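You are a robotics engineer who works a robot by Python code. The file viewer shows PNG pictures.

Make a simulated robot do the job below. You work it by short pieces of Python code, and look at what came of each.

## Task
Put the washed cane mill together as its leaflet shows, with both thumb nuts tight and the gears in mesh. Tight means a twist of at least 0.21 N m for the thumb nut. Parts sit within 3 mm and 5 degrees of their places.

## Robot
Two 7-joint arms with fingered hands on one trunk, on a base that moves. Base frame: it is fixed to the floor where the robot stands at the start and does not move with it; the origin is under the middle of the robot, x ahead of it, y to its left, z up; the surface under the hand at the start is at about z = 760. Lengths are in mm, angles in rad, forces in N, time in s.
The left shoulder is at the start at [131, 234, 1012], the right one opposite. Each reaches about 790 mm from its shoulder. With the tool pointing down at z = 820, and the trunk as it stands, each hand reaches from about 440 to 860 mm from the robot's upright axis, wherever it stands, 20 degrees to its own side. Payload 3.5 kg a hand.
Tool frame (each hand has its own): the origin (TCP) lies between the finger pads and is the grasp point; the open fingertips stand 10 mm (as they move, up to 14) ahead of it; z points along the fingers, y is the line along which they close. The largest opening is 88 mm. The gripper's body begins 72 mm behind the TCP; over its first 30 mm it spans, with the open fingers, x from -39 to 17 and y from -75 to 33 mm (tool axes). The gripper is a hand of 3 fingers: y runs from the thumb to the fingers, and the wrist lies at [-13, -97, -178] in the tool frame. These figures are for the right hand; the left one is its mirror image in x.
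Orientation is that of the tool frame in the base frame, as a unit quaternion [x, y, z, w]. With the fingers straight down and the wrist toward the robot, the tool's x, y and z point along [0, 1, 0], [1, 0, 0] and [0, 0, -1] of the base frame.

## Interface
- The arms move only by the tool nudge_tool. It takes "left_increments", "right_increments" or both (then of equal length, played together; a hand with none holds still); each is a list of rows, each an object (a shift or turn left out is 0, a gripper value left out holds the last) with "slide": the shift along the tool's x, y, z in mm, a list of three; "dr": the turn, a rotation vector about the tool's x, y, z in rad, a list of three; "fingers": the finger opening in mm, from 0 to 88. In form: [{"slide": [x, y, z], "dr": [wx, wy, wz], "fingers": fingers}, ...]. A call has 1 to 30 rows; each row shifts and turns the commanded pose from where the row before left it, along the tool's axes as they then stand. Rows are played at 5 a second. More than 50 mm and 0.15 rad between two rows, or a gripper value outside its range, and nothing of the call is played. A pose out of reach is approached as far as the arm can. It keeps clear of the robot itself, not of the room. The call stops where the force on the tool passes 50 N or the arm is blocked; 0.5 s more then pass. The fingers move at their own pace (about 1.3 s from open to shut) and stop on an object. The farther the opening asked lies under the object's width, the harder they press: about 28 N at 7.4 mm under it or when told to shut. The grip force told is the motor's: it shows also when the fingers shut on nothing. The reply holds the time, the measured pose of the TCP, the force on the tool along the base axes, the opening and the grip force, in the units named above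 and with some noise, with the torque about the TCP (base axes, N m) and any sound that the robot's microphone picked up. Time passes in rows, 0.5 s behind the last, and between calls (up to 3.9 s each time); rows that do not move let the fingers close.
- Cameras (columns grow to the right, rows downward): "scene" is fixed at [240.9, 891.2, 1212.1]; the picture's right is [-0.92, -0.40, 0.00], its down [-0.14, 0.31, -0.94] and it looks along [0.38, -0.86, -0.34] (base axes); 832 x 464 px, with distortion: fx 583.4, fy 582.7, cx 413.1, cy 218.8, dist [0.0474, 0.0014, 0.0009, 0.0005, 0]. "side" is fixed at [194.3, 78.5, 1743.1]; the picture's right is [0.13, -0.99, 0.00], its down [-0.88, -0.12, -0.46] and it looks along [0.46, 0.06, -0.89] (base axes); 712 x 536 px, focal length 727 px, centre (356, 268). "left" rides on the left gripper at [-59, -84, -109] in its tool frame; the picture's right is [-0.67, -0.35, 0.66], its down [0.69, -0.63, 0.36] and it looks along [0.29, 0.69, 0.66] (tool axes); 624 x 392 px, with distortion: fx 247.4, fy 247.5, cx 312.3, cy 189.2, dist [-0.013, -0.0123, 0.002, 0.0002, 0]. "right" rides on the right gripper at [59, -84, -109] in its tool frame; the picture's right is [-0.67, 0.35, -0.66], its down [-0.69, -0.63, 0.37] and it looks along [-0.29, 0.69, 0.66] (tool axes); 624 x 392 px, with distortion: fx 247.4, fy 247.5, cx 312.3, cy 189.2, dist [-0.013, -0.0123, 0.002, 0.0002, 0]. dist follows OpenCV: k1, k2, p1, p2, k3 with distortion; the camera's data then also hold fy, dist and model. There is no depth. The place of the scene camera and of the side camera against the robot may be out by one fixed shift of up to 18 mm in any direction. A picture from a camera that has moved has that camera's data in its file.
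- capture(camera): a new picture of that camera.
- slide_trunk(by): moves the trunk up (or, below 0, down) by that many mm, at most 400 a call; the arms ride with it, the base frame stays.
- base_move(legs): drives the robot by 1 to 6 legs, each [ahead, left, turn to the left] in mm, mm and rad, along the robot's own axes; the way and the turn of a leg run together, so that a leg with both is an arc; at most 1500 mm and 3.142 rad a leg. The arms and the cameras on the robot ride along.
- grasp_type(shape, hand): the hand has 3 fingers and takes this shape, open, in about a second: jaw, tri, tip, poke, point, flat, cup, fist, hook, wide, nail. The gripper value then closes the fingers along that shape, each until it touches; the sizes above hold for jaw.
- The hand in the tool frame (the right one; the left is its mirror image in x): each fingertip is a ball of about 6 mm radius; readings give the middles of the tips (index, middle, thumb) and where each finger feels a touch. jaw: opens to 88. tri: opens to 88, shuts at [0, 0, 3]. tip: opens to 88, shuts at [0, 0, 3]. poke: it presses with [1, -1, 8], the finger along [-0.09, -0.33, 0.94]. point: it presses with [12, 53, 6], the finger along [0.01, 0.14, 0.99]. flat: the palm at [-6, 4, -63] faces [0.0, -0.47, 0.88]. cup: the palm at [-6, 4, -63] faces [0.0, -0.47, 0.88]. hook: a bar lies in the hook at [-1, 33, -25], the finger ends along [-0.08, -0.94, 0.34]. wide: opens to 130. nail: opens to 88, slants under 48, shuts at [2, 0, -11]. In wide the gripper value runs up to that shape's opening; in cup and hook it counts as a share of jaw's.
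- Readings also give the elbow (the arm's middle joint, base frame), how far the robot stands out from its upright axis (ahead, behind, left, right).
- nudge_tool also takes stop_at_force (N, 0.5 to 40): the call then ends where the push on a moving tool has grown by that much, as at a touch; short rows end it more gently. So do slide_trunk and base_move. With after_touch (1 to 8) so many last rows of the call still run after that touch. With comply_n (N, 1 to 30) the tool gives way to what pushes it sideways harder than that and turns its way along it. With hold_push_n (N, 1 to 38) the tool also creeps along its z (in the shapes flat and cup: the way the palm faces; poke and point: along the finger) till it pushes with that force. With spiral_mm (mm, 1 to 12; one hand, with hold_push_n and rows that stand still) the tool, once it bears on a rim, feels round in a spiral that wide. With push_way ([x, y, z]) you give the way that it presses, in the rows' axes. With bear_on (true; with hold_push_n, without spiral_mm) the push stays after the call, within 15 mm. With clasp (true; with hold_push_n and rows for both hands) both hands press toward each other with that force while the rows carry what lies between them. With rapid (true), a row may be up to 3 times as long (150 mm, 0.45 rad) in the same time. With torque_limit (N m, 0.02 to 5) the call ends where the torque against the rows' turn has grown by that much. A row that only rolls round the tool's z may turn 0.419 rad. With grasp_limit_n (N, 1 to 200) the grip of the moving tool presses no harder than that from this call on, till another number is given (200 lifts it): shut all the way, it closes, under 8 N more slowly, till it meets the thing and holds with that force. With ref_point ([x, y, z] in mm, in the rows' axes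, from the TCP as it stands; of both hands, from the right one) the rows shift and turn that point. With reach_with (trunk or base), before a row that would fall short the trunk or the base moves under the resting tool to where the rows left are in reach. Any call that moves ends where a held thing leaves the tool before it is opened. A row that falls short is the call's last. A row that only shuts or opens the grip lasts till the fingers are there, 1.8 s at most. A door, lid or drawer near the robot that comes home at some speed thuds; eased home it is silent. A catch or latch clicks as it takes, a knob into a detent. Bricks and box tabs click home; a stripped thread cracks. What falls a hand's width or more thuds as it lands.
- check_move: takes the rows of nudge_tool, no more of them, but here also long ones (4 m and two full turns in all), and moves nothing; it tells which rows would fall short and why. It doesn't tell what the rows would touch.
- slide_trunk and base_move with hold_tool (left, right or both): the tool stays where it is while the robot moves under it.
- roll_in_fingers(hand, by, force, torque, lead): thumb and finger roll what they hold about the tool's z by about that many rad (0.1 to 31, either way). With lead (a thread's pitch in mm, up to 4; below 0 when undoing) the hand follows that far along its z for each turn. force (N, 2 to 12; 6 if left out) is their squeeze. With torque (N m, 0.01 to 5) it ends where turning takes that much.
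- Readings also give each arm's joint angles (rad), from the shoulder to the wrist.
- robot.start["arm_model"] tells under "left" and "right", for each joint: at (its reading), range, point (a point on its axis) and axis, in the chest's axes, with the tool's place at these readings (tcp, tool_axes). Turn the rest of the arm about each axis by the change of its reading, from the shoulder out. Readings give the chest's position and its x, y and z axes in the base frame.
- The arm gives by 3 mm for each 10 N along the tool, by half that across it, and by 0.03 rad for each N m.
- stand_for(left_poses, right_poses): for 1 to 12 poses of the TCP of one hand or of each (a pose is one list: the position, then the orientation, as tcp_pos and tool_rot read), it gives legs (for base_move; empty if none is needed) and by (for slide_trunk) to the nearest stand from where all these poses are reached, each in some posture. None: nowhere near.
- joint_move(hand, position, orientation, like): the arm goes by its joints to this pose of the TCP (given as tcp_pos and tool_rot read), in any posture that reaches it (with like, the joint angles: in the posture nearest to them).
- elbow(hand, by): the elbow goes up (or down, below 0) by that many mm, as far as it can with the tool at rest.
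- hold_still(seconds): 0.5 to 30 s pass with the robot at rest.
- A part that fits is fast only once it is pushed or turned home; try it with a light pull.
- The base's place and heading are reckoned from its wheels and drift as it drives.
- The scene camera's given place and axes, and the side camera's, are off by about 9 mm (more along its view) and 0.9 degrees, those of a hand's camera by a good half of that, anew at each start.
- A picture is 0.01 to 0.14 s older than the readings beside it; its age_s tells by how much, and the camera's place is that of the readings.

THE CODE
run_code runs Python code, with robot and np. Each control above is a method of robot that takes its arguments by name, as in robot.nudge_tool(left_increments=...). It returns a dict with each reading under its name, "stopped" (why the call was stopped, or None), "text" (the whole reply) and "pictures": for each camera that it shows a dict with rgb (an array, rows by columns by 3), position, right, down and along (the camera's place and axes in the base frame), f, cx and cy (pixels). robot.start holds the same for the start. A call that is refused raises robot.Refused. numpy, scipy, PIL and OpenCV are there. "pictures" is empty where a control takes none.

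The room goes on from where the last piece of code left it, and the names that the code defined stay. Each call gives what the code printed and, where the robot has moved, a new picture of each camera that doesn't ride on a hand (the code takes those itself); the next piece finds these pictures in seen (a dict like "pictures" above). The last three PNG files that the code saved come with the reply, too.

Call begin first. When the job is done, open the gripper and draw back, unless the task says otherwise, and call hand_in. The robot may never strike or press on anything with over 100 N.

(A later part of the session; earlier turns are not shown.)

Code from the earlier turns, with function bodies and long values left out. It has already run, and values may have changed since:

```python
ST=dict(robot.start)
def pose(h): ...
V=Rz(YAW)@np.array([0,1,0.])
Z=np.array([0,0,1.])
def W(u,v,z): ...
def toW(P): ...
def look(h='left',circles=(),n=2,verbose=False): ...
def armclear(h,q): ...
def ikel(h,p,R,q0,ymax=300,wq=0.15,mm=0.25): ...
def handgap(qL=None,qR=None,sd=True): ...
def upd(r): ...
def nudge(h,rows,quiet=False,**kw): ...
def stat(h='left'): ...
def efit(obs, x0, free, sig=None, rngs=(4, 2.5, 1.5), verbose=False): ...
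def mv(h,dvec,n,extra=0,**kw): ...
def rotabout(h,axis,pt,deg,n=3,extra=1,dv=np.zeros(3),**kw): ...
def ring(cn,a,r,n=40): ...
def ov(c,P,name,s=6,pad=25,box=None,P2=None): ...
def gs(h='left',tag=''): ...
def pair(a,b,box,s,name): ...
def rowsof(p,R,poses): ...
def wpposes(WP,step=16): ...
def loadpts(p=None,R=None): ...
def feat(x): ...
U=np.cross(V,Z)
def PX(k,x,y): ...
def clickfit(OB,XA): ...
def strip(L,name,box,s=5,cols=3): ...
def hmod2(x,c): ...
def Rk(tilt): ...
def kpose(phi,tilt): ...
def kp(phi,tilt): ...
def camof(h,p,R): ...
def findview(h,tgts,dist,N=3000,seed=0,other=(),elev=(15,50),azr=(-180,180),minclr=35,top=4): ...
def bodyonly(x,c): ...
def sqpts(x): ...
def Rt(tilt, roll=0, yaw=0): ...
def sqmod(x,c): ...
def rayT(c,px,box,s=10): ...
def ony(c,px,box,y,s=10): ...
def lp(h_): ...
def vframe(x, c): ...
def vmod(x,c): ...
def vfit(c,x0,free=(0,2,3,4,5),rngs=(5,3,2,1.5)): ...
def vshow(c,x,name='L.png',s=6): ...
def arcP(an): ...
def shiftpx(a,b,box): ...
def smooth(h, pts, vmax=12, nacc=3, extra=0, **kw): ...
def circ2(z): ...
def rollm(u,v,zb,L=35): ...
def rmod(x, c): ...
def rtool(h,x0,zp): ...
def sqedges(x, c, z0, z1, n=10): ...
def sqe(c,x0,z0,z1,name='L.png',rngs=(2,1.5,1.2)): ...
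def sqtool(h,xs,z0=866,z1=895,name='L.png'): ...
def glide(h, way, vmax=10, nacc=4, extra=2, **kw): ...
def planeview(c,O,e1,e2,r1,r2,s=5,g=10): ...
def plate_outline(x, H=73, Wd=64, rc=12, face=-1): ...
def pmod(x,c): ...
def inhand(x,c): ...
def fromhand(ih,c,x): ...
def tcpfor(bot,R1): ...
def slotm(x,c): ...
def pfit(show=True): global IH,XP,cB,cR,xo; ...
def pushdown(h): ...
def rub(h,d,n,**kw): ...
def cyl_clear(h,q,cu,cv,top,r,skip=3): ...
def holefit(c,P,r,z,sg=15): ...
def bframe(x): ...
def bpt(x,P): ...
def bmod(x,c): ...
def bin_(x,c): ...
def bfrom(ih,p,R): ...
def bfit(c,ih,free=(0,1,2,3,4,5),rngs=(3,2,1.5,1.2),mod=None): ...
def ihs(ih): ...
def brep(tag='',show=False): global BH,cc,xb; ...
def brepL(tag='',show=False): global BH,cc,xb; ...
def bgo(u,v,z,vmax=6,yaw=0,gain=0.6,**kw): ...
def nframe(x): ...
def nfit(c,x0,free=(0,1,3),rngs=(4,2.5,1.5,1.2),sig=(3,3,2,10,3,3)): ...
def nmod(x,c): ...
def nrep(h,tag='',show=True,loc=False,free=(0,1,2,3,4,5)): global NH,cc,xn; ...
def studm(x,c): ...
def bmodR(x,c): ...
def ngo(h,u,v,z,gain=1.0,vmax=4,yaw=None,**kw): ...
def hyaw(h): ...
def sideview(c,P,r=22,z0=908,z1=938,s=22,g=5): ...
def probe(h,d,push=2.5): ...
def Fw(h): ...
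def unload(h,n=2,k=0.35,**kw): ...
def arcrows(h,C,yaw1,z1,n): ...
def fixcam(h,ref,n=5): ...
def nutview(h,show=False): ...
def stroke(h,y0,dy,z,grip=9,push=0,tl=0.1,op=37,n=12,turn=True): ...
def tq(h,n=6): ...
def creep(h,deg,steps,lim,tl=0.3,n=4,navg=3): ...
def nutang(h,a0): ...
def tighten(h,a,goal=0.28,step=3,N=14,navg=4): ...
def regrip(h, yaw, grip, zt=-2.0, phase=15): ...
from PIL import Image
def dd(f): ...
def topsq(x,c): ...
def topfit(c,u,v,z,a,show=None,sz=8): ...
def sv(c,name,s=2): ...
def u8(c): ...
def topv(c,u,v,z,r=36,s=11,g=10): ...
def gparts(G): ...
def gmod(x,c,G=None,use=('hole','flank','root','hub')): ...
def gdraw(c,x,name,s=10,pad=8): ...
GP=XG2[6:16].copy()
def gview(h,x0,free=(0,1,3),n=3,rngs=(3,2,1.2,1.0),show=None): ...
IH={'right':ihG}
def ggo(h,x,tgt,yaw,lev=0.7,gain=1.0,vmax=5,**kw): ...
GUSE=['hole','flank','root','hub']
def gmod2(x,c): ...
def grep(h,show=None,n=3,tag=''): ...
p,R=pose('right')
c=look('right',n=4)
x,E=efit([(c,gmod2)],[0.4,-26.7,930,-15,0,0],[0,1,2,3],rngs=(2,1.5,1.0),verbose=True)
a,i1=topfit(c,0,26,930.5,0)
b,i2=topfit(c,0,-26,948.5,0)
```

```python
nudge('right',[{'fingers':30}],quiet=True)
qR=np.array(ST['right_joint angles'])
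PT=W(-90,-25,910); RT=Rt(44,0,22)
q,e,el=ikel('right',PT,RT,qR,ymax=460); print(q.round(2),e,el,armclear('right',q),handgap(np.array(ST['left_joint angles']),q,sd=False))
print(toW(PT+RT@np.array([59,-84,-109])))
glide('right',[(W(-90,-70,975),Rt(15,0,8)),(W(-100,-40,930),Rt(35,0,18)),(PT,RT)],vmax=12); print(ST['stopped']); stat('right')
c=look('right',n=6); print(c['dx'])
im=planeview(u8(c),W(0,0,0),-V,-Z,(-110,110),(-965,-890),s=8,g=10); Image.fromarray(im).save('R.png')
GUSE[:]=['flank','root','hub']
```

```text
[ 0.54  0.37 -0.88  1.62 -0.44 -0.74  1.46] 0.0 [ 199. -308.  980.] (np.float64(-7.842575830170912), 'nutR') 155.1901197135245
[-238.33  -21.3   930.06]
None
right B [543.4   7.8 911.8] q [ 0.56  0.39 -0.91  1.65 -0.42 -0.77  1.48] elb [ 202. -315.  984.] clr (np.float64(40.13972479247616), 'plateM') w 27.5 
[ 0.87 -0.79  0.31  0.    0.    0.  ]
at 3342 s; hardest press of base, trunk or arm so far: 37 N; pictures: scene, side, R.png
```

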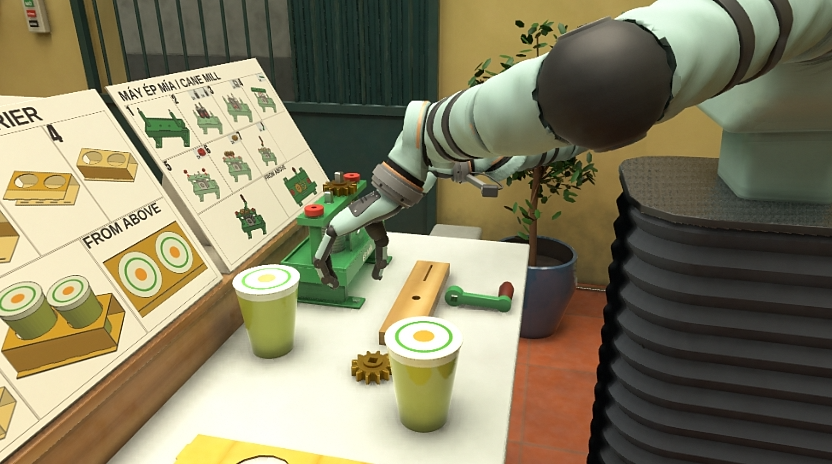

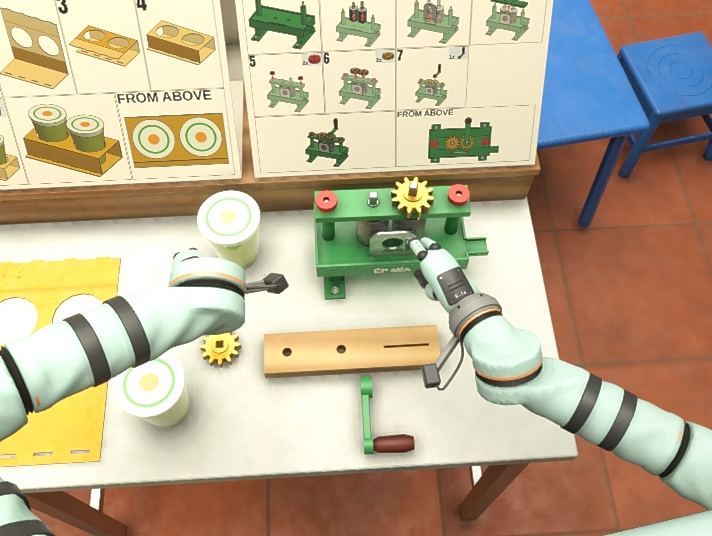

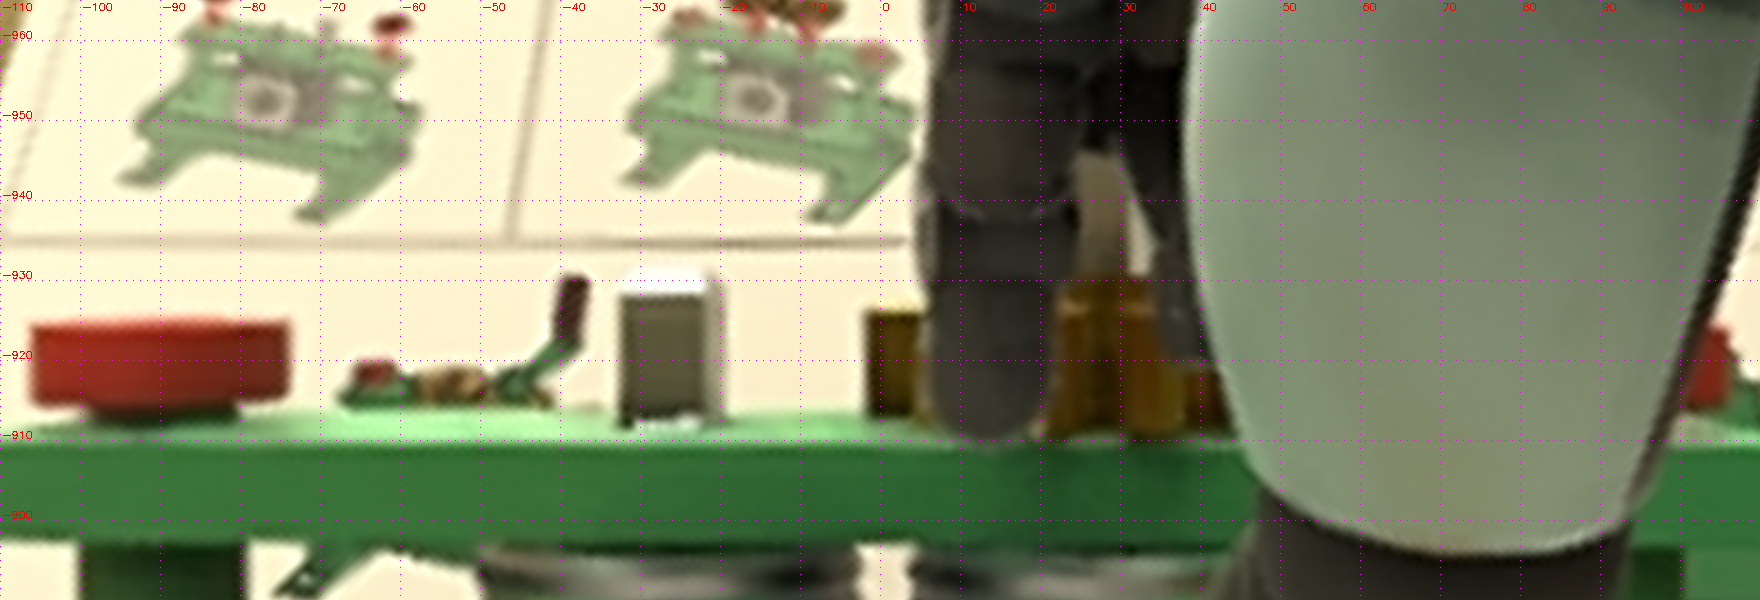

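```python
glide('right',[(W(-120,-60,925),Rt(30,0,15)),(W(-130,-170,930),Rt(0,0,5))],vmax=12); print(ST['stopped'])
upd(robot.grasp_type(shape='tip',hand='left'))
nudge('left',[{'fingers':70},{},{}],quiet=True)
GUSE[:]=['hole','flank','root','hub']
x,t,n_,c=gview('left',[-142.5,252,778,1,0,0]); print(x.round(1),t.round(1),n_)
XG1=x.copy()
# cup2 position from the lid rim
P=np.vstack([ring(W(-223,324,872),Z,45,40),ring(W(12,230,872),Z,45,40)])
ov(c,P,'L.png',s=2,box=(0,0,624,392))
glide('left',[(W(x[0],x[1],850),Rt(0,0,46))],vmax=8); print(ST['stopped']); stat('left')
q=np.array(ST['left_joint angles']); print(cyl_clear('left',q,-223,324,872,45,skip=0))
x,t,n_,c=gview('left',x); print(x.round(1),t.round(1),n_)
```

```text
None
[-142.9  251.   778.     1.1    0.     0. ] [ 11.9 -18.4 121.2] 136
None
left B [490.5 281.5 850.7] q [ 0.95  0.96 -1.31  1.77  1.1  -1.77  2.53] elb [ 252.  438. 1132.] clr (np.float64(29.87806501433704), 'cup2') w 68.9 
[54, 57, 49, 47, 47, 59, 83, 144, 238, 201, 171, 147, 131, 127, 431, 383, 338, 297, 261, 231]
[-141.2  251.9  778.     0.9    0.     0. ] [-0.8  0.1 72.9] 132
at 3351 s; hardest press of base, trunk or arm so far: 37 N; pictures: scene, side, L.png
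```

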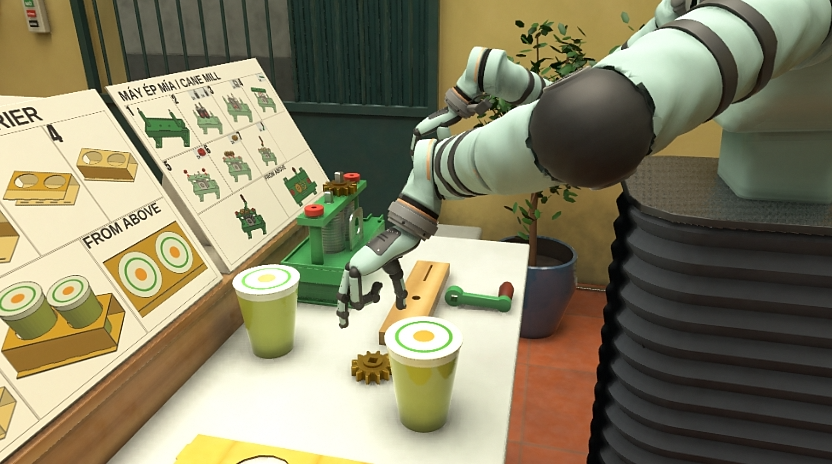

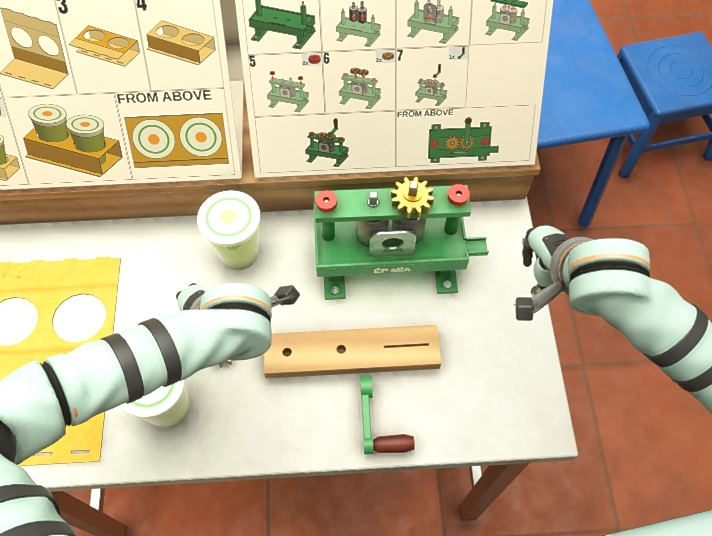

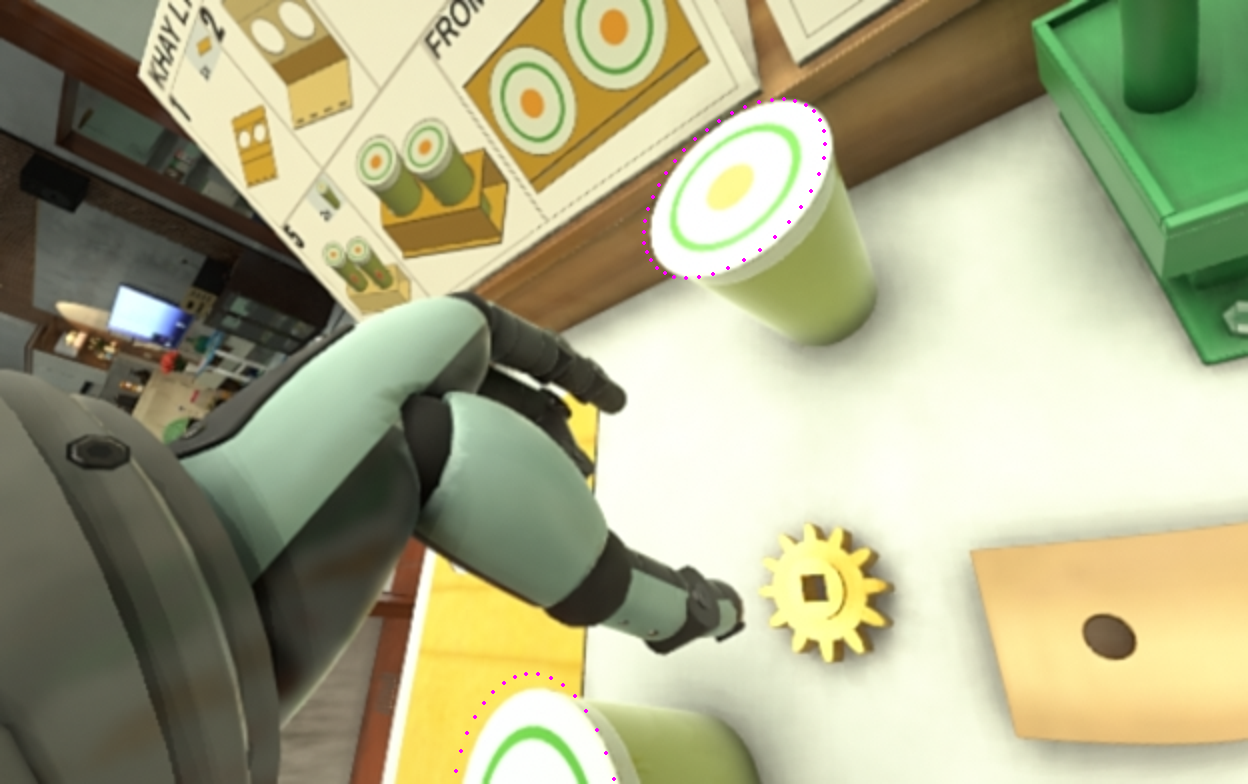

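```python
def cupclr(h='left'):
    q=np.array(ST[h+'_joint angles']); a=cyl_clear(h,q,-223,324,872,45,skip=0); b=cyl_clear(h,q,12,230,872,45,skip=0)
    return min(a),int(np.argmin(a)),min(b)
def descend(h,x,zs=(810,790,776)):
    for z in zs:
        x,t,n_,c=gview(h,x)
        p,R=pose(h); d=R@np.array([t[0],t[1],0]); d[2]=0
        glide(h,[(p+d+Z*(z-toW(p)[2]),R)],vmax=6,stop_at_force=3)
        print(z,ST['stopped'],t.round(1),cupclr(h))
        if ST['stopped'] or cupclr(h)[0]<10: return x,False
    mv(h,-Z*10,7,extra=1,stop_at_force=1.5); print(bool(ST['stopped']),toW(pose(h)[0]),Fw(h))
    mv(h,Z*1.5,1,extra=3)
    x,t,n_,c=gview(h,x); print(x.round(1),t.round(1),n_,hyaw(h),cupclr(h))
    return x,True
x,ok=descend('left',x)
```

```text
810 None [-0.8  0.1 72.9] (36, 5, 70)
790 None [-0. -0. 32.] (30, 5, 69)
776 None [ 0.4 -0.3 11.1] (27, 6, 70)
True [-142.48  249.35  768.8 ] [ 0.23 -0.56 -0.17]
[-142.6  250.5  778.     1.2    0.     0. ] [-0.6 -0.3 -6.4] 131 45.890495344928766 (25, 6, 71)
at 3361 s; hardest press of base, trunk or arm so far: 37 N; pictures: scene, side
```

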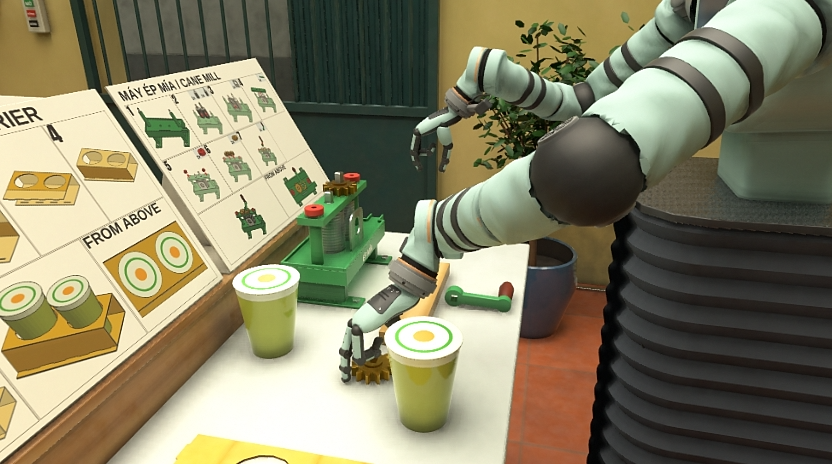

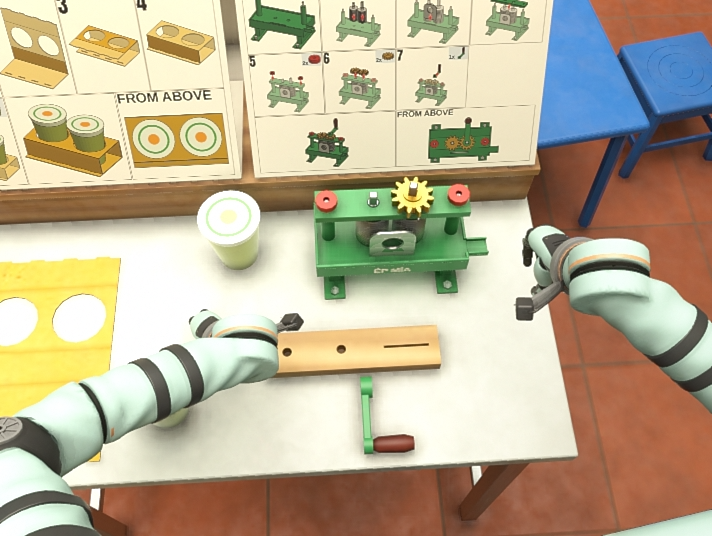

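```python
nudge('left',[{'fingers':0},{},{},{}],grasp_limit_n=14); gs('left')
mv('left',Z*8,3,extra=2); gs('left')
glide('left',[(W(-112,237,779),Rt(0,0,46))],vmax=5,stop_at_force=4); print(ST['stopped']); gs('left')
mv('left',-Z*11,8,extra=1,stop_at_force=2.5); print(bool(ST['stopped'])); gs('left')
nudge('left',[{'fingers':66},{},{}]); print(ST['stopped'])
mv('left',Z*22,4,extra=2,stop_at_force=3); print(ST['stopped'])
x,t,n_,c=gview('left',[-112,238,778,1,0,0],rngs=(5,3,2,1.2,1.0),show='L.png'); print(x.round(1),t.round(1),n_)
```

```text
left t=3363.3 p [552.6  323.55 770.6 ] yaw/pitch/roll [56.24  0.14  0.08] F [-0.38  0.32  0.1 ] T [ 0.01 -0.03 -0.01] w 38.5 gf 6.6  
 z 770.6 w 38.5 gf 6.6 [[-0.5, 24.5, 4.3], [6.6, -2.5, -48.1], [0.1, -26.4, 3.6]] [[-1.2, 24.3, 2.3], None, [-0.1, -25.0, 3.5]] [-0.1  0.1  0. ] 
 z 778.8 w 36.2 gf 13.9 [[-0.5, 23.2, 3.2], [6.4, -2.6, -49.4], [0.1, -26.4, 3.6]] [[1.3, 23.1, 5.0], None, [-0.7, -24.5, 3.2]] [ 0.1  0.1 -2.2] 
None
 z 779.3 w 34.8 gf 13.9 [[-0.5, 23.2, 3.2], [6.4, -2.6, -49.4], [-0.2, -25.3, 2.1]] [[0.4, 22.9, 3.9], None, [-0.5, -24.4, 1.4]] [ 0.3  0.2 -2.5] 
True
 z 770.0 w 34.4 gf 13.8 [[-0.5, 23.1, 2.8], [6.4, -2.6, -49.4], [-0.2, -25.3, 2.1]] [[-0.2, 23.3, 3.3], None, [-0.2, -24.4, 3.6]] [ 0.3  0.2 -2.5] stopped in row 8 (left hand): the force on the tool changed by as much as was asked; the commanded pose now lies on the row's line, as far along as the tool got
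left t=3371.4 p [585.66 315.82 770.7 ] yaw/pitch/roll [56.71 -0.28 -0.16] F [ 0.91  0.16 -0.3 ] T [-0.01  0.    0.  ] w 64.6 gf 0.0  
None
None
[-113.1  235.7  778.     1.6    0.     0. ] [ 0.  -1.6 15.6] 129
at 3373 s; hardest press of base, trunk or arm so far: 37 N; pictures: scene, side, L.png
```

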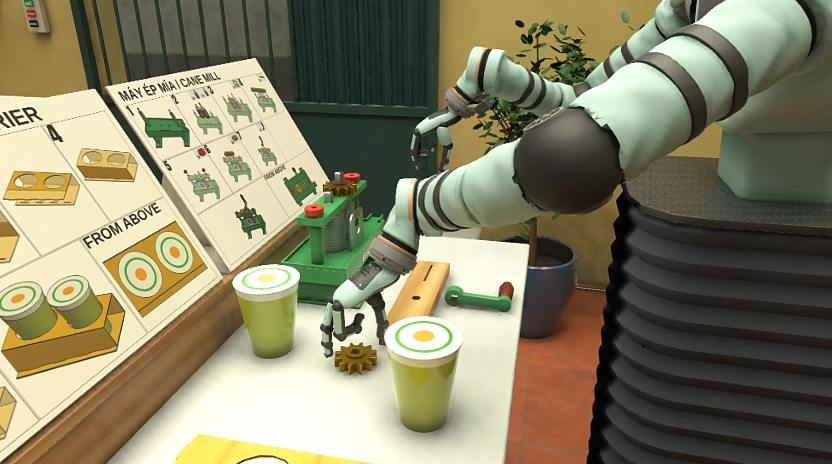

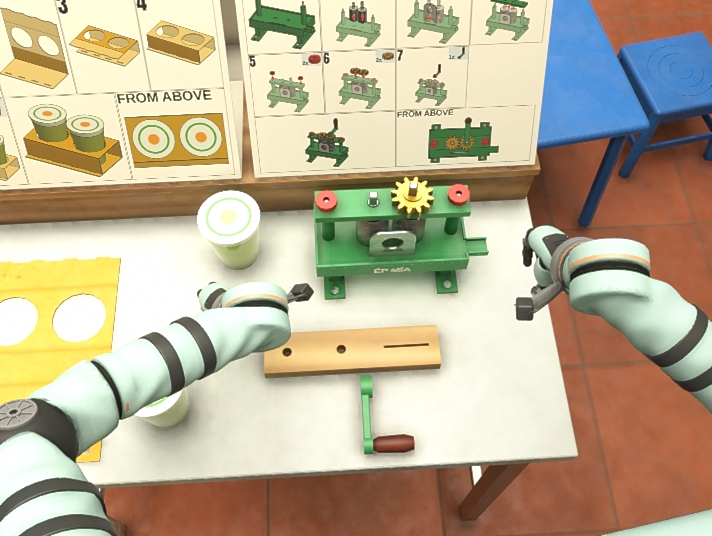

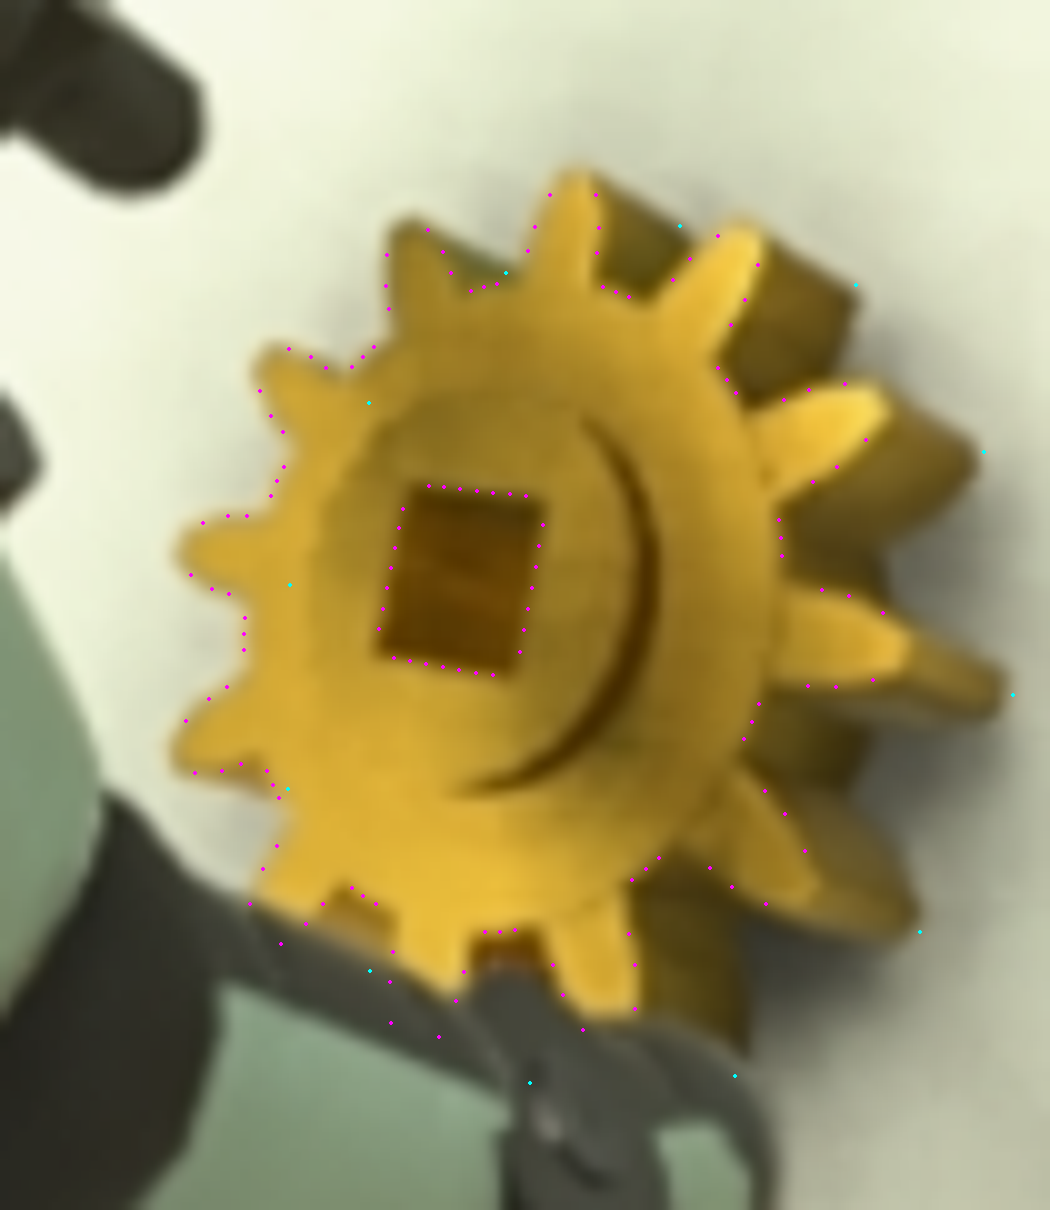

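```python
q,e,el=ikel('left',W(-113,236,770),Rt(0,0,16.6),np.array(ST['left_joint angles']),ymax=460); print(cyl_clear('left',q,-223,324,872,45,skip=0),cyl_clear('left',q,12,230,872,45,skip=0))
nudge('left',[{'fingers':70}],quiet=True)
glide('left',[(W(-113,235,796),Rt(0,0,16.6))],vmax=6,stop_at_force=3); print(ST['stopped'],cupclr())
if not ST['stopped']:
    x,ok=descend('left',x,zs=(786,776))
```

```text
[106, 66, 84, 93, 51, 51, 18, 108, 211, 164, 122, 86, 56, 41, 431, 380, 330, 283, 241, 204] [30, 105, 68, 23, 86, 64, 95, 136, 389, 335, 283, 231, 182, 137, 599, 551, 504, 460, 419, 382]
None (35, 6, 25)
786 None [ 0.1 -2.  16.9] (28, 6, 25)
776 None [ 0.2 -0.9  7.2] (22, 6, 26)
True [-113.71  235.34  769.2 ] [-0.4   0.1   0.51]
[-112.6  236.8  778.     1.4    0.     0. ] [ 0.2  0.9 -7.4] 128 16.752072776790765 (19, 6, 27)
at 3383 s; hardest press of base, trunk or arm so far: 37 N; pictures: scene, side
```

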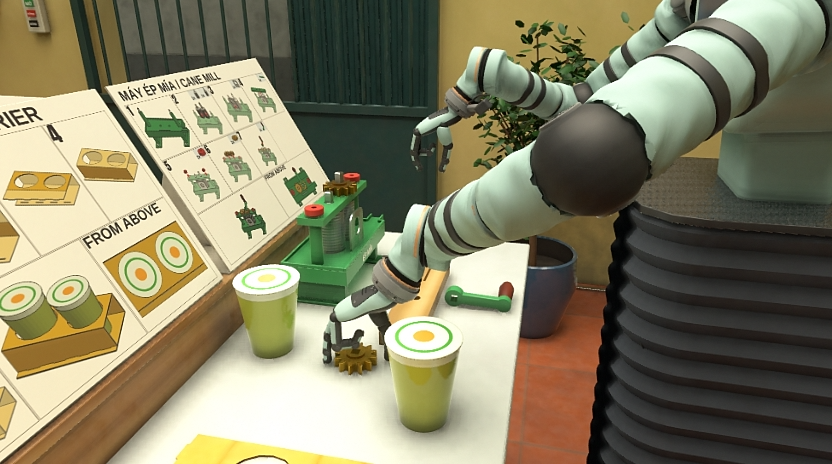

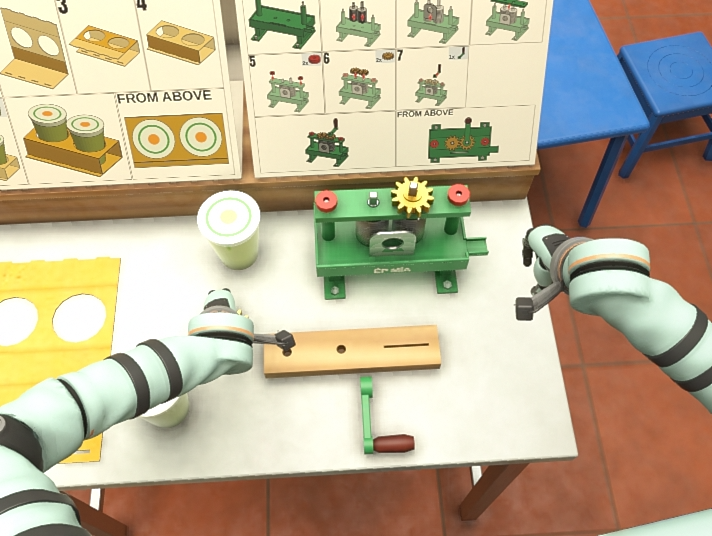

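```python
nudge('left',[{'slide':[0,0.5,-0.4]},{}],quiet=True)
nudge('left',[{'fingers':0},{},{},{}],grasp_limit_n=14); gs('left')
x,t,n_,c=gview('left',x); print(x.round(1),t.round(1),n_)
IH['left']=bin_(x,c)
mv('left',Z*12,4,extra=3); gs('left')
x,b,c=grep('left')
if Fw('left')[2]<-1.5:
    glide('left',[(W(-115,225,860),Rt(0,0,16)),(W(-115,170,960),Rt(0,0,12))],vmax=11,nacc=5); print(ST['stopped']); gs('left')
    glide('left',[(W(-8,78,962),Rt(0,0,11))],vmax=10,nacc=5); print(ST['stopped']); gs('left')
    x,b,c=grep('left',n=5)
    a,i1=topfit(c,0,26,930.5,0); b2,i2=topfit(c,0,-26,948.5,0); print(a.round(2),b2.round(2))
    Image.fromarray(np.hstack([i1,i2])).save('R.png'); sv(c,'L.png')
```

```text
left t=3385.7 p [584.21 314.69 771.1 ] yaw/pitch/roll [27.2  0.   0. ] F [-0.19  0.31  0.5 ] T [ 0.01 -0.04  0.02] w 37.1 gf 14.0  
 z 771.1 w 37.1 gf 14.0 [[0.5, 25.2, 2.4], [6.3, -2.8, -47.0], [-0.4, -26.2, 1.6]] [[0.5, 23.9, 4.3], None, [-0.1, -24.3, 2.6]] [-0.  0. -0.] 
[-115.3  235.9  778.     2.     0.     0. ] [ 0.1 -1.2 -6.1] 120
 z 782.1 w 36.4 gf 13.5 [[0.5, 25.2, 2.4], [7.7, -2.0, -48.8], [-0.4, -24.5, 3.4]] [[-0.1, 24.3, 4.2], None, [0.2, -23.8, 3.2]] [-0.1  0.  -1.9] 
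 bot [-115.1  238.4  769.5] ang [ 2.5 -0.4  1.6] ih [  0.2  -0.6  -5.2 -14.3  -0.4   1.6] 118 F [-0.1  0.1 -1.9]
None
 z 960.5 w 35.1 gf 14.5 [[0.5, 25.2, 2.4], [7.7, -2.0, -48.8], [0.5, -23.3, 3.1]] [[-0.6, 23.8, 4.2], None, [-1.0, -22.9, 2.2]] [-0.6 -0.2 -2. ] 
None
 z 961.6 w 35.1 gf 13.8 [[-0.1, 24.2, 2.5], [7.7, -2.0, -48.8], [0.5, -23.3, 3.1]] [[0.3, 23.4, 3.5], None, [-0.9, -23.0, 1.7]] [-0.1 -0.1 -2. ] 
 bot [ -7.9  78.7 950.1] ang [-3.3 -0.1  2.2] ih [ -0.3  -1.2  -5.5 -14.1   0.4   1.9] 110 F [-0.1 -0.1 -2. ]
[ 0.19 26.34 -4.56  7.9 ] [  0.33 -26.82 -15.28   7.92]
at 3397 s; hardest press of base, trunk or arm so far: 37 N; pictures: scene, side, R.png, L.png
```

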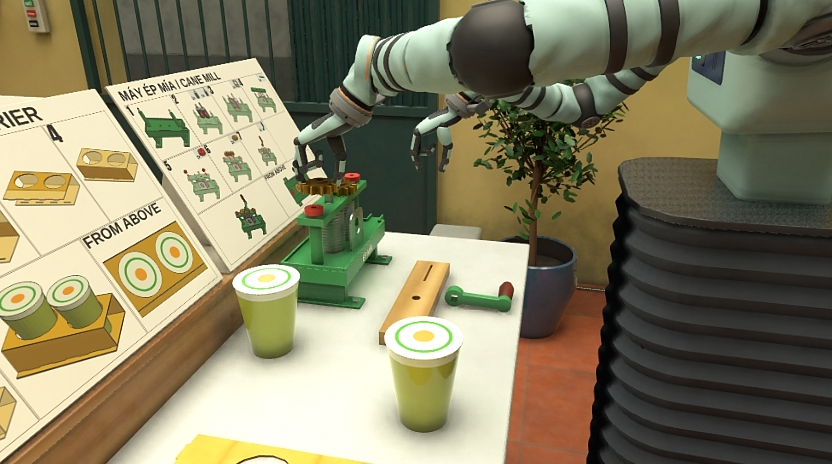

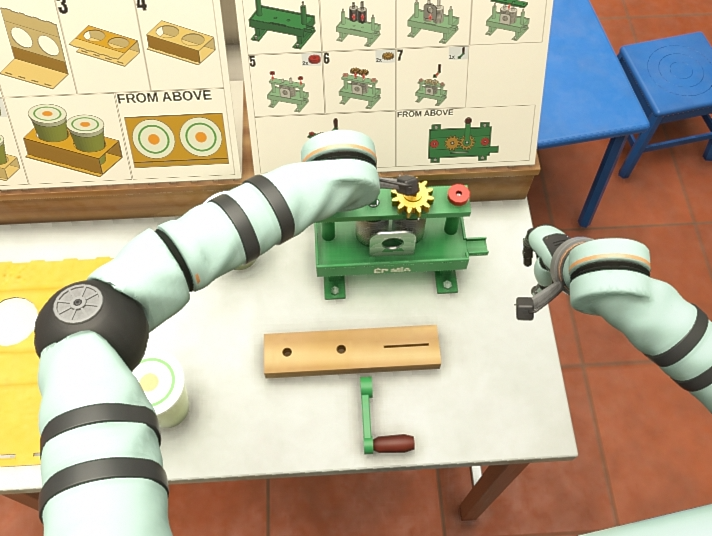

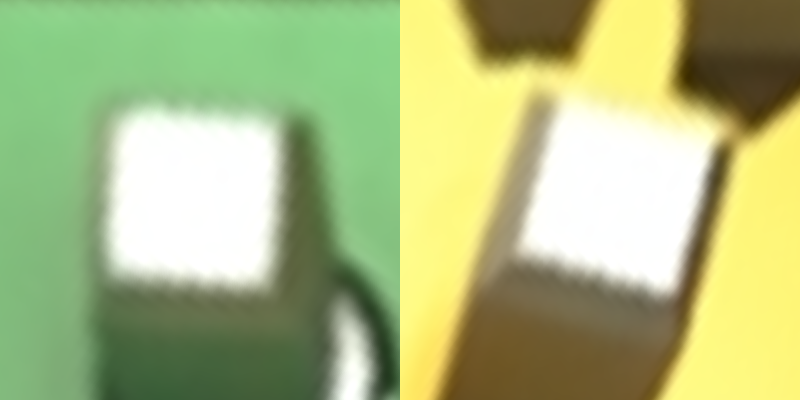

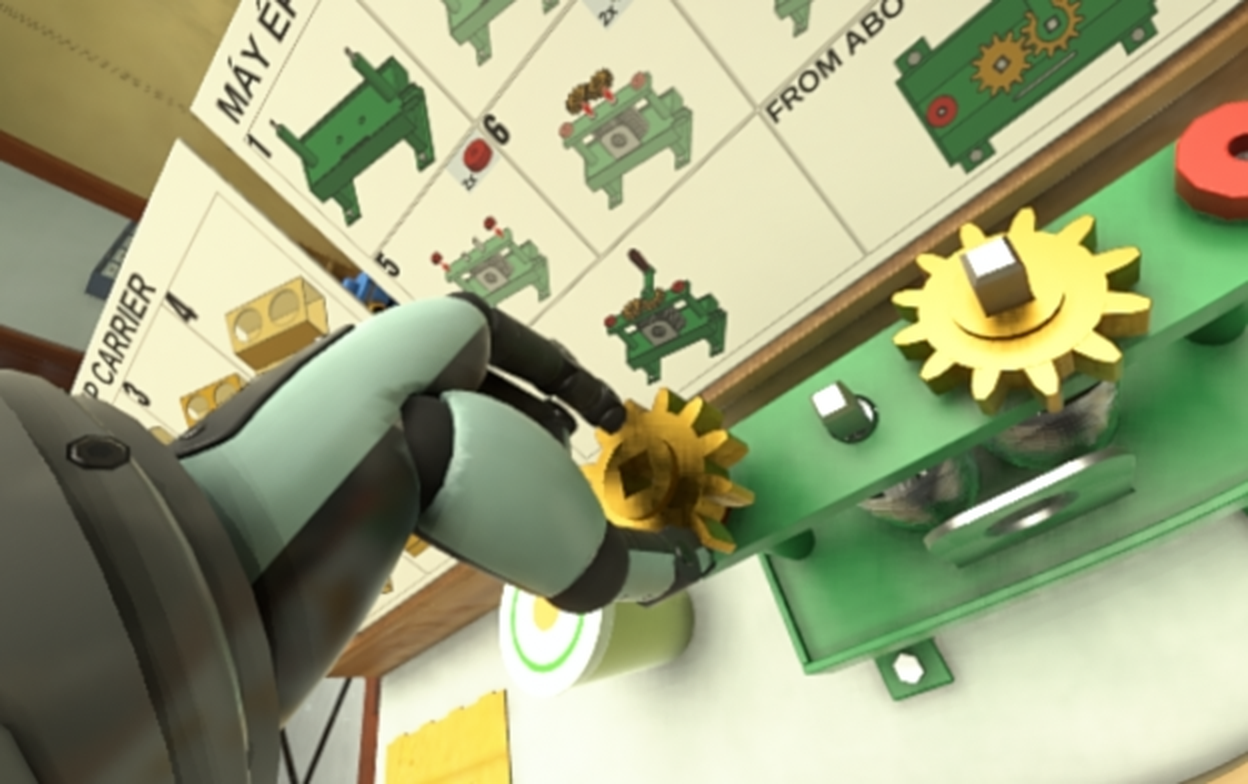

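```python
ggo('left',x,(0.2,26.35,942),-3,vmax=6); x,b,c=grep('left')
ggo('left',x,(0.2,26.35,937),-3,vmax=3,stop_at_force=2); print(ST['stopped']); x,b,c=grep('left')
ggo('left',x,(0.2,26.35,933.5),-3,vmax=3,stop_at_force=2); print(ST['stopped']); x,b,c=grep('left',show='L.png')
```

```text
bot [ -0.   26.8 941.7] ang [-3.   0.4  1. ] ih [ -0.4  -1.2  -5.6 -13.9   0.4   2.2] 111 F [ 0.3 -0.2 -1.8]
None
 bot [  0.2  27.7 937.9] ang [-2.5  0.1  0.2] ih [ -0.4  -1.2  -5.5 -13.8   0.4   2.4] 109 F [ 0.2  0.2 -2.2]
None
 bot [  0.2  26.5 933.1] ang [-2.8  0.2  0.4] ih [ -0.4  -1.2  -5.5 -13.6   0.8   2.4] 113 F [-0.1 -0.  -2.2]
at 3405 s; hardest press of base, trunk or arm so far: 37 N; pictures: scene, side, L.png
```

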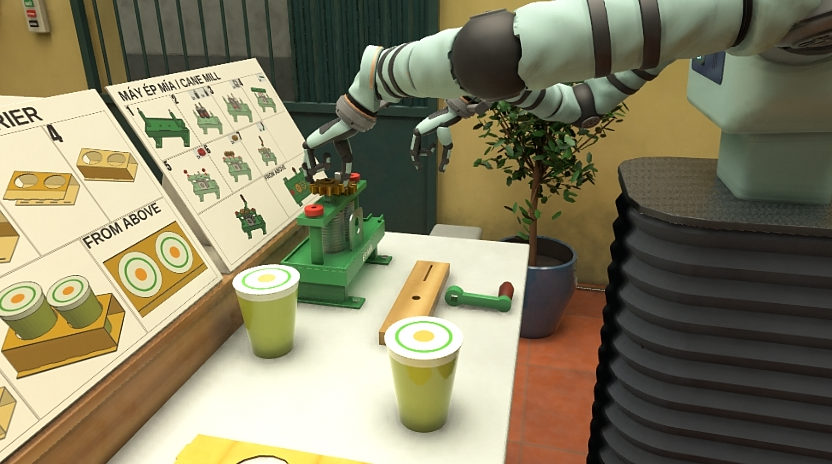

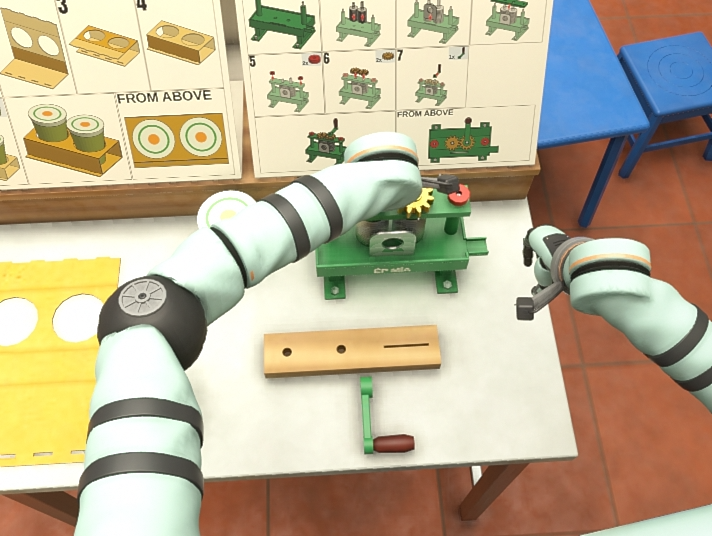

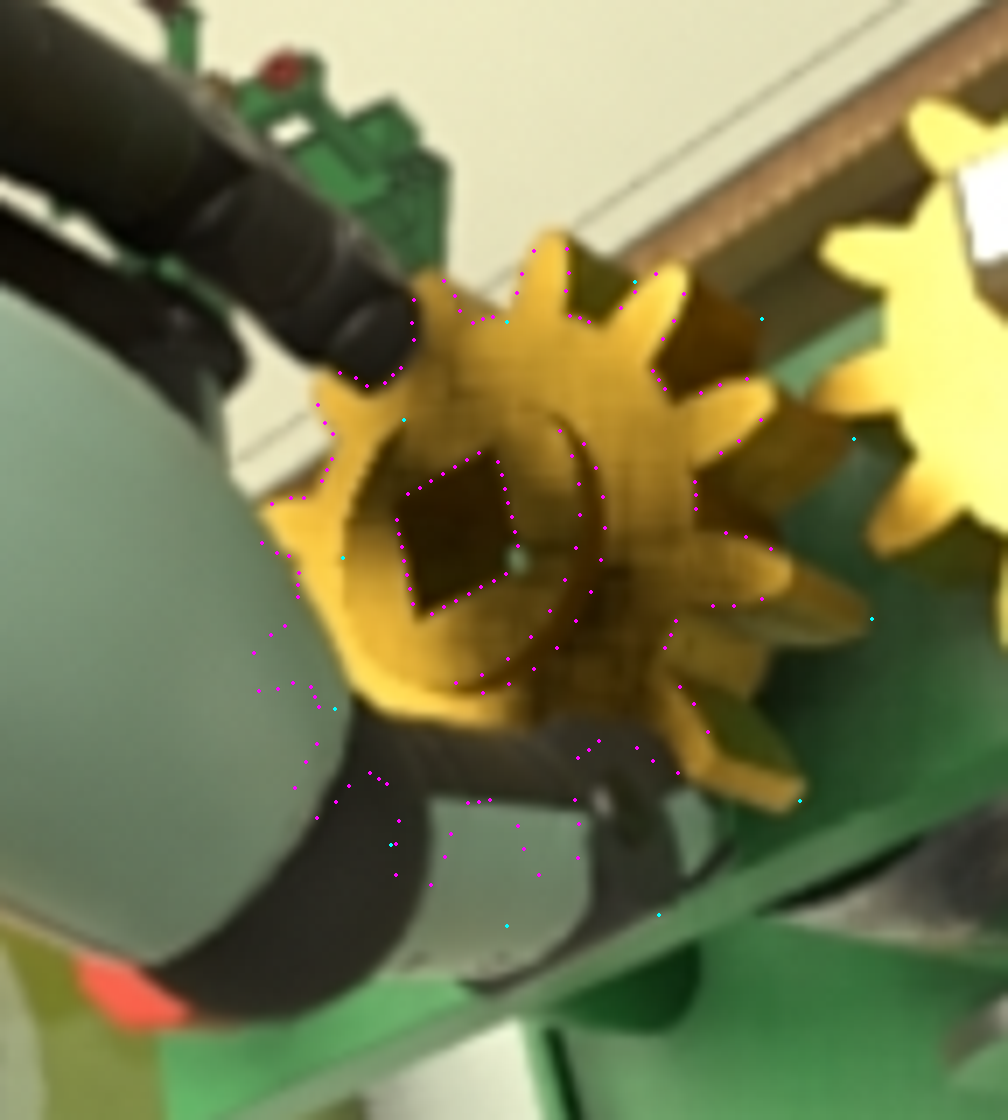

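```python
for k in range(8):
    F=Fw('left')
    mv('left',-Z*3+0.3*(F[0]*U+F[1]*V)*(np.hypot(F[0],F[1])>0.9),3,extra=2,stop_at_force=2.6)
    st=ST['stopped']
    x,b,c=grep('left',tag='stop' if st else '')
    if st or np.hypot(*Fw('left')[:2])>3 or Fw('left')[2]>0: break
gdraw(c,x,'L.png',s=7,pad=40)
```

```text
bot [ -0.2  25.8 931.1] ang [-3.  -0.1  0.4] ih [ -0.4  -1.2  -5.5 -13.9   0.3   2.4] 112 F [-0.6 -0.1 -1.9]
 bot [ -0.6  25.9 927.3] ang [-3.1  0.4 -0.1] ih [ -0.4  -1.3  -5.4 -13.9   0.9   1.9] 110 F [-0.6 -0.6 -2. ]
 bot [ -0.6  25.3 923.6] ang [-3.4 -0.1  0. ] ih [ -0.4  -1.4  -5.3 -14.2   0.5   2. ] 110 F [-1.  -0.4 -1.8]
 bot [ -0.2  25.5 920.4] ang [-3.2 -0.4  0.8] ih [ -0.3  -1.5  -5.3 -14.    0.2   2.8] 110 F [-1.4  0.6 -2.3]
 bot [ -0.4  26.2 918.5] ang [-3.2 -0.3  0.7] ih [ -0.2  -1.2  -5.  -14.    0.2   2.7] 109 F [-1.1 -0.5 -2.1]
 bot [ -1.1  25.6 915.8] ang [-3.2 -0.5  0.6] ih [ -0.3  -1.3  -5.3 -14.    0.1   2.7] 117 F [ 0.9  0.  -1.7]
stop bot [ -0.4  25.7 914.2] ang [-3.2  0.1  0.6] ih [ -0.1  -1.2  -5.3 -14.    0.7   2.6] 105 F [ 0.9  0.  -1.7]
at 3413 s; hardest press of base, trunk or arm so far: 37 N; pictures: scene, side, L.png
```

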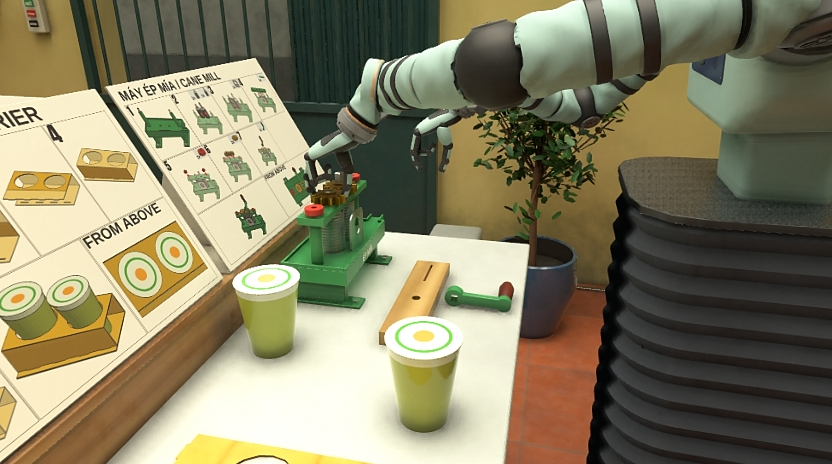

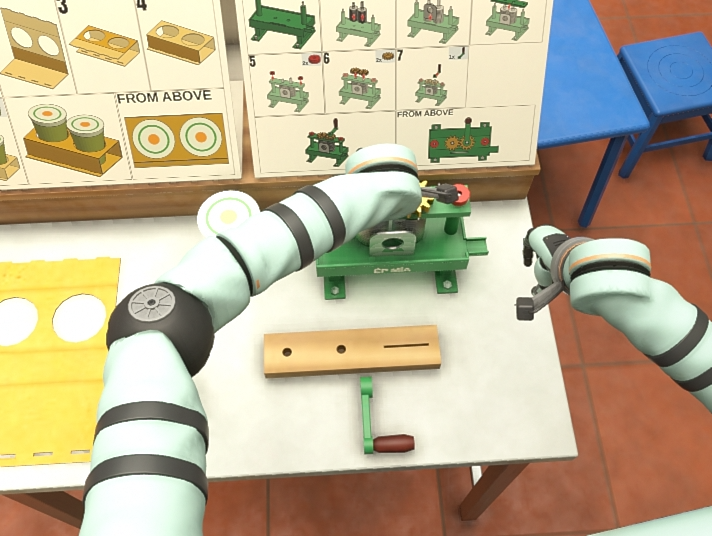

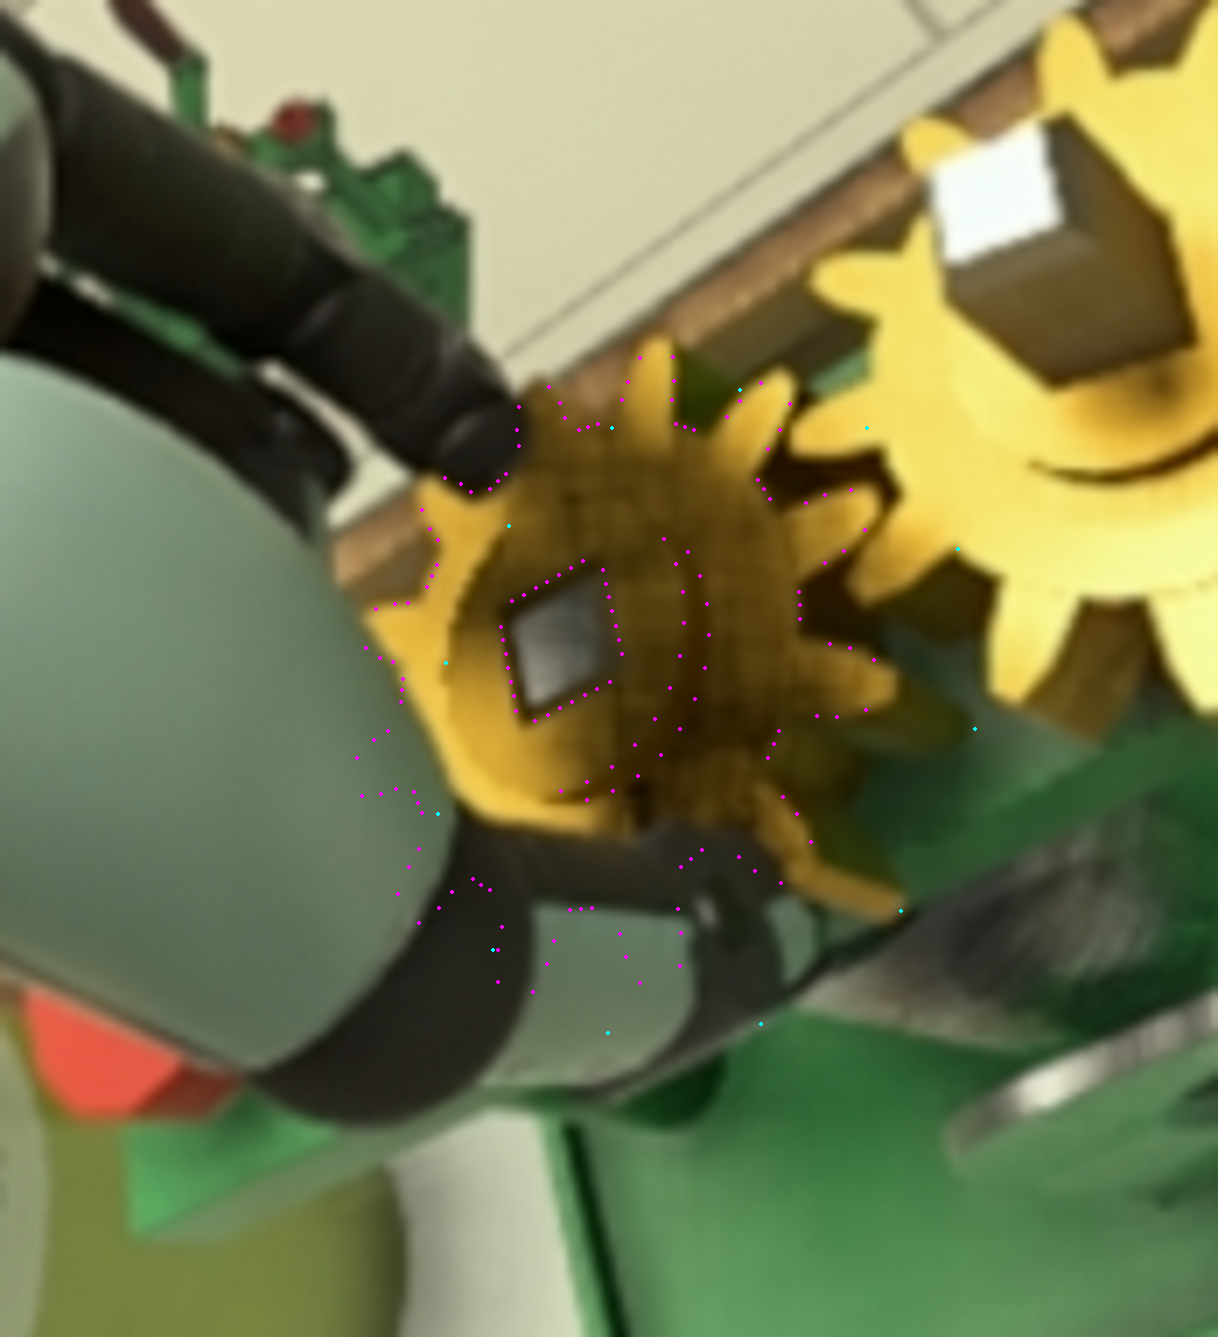

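```python
GUSE[:]=['flank','root','hub']
def g2ang(c,a0):
    x,E=efit([(c,gmod2)],[0.3,-26.7,931,a0,0,0],[0,1,3],rngs=(3,2,1.2)); return x
a2=-15.2
for k in range(4):
    p,R=pose('left'); F=Fw('left')
    rotabout('left',Z,p+R@np.array([-0.2,-1.2,0]),-6,n=3,extra=3,dv=0.3*(F[0]*U+F[1]*V),torque_limit=0.15)
    st=ST['stopped']
    x,b,c=grep('left')
    a2=g2ang(c,a2+5)[3]; print('   gear2',round(a2,1),'T',ST['left_torque'],st)
    if st: break
```

```text
bot [  0.   25.5 913.9] ang [-7.3 -0.7 -0.2] ih [  0.1  -0.7  -4.4 -12.4  -0.5   1.8] 82 F [ 0.5  2.5 -3.1]
   gear2 -11.3 T [-0.021, -0.029, 0.08] None
 bot [  0.2  25.8 914.3] ang [-12.9  -0.6  -0.6] ih [ -0.9  -1.   -4.7 -12.3  -0.3   1.3] 86 F [-1.1  1.8 -0.9]
   gear2 -9.0 T [-0.019, 0.011, 0.2] None
 bot [  0.9  25.1 912.2] ang [-20.1  -1.   -4.3] ih [  0.1   0.2  -2.9 -13.7  -0.8  -2.3] 88 F [ 2.   2.6 -0.2]
   gear2 -3.5 T [-0.033, -0.058, 0.26] None
 bot [  1.2  25.  911.6] ang [-27.2  -1.7  -4.4] ih [  0.2   0.6  -2.2 -14.5  -1.4  -2.5] 86 F [-0.2  1.6 -0.6]
   gear2 3.8 T [-0.049, 0.012, 0.21] None
at 3420 s; hardest press of base, trunk or arm so far: 37 N; pictures: scene, side
```

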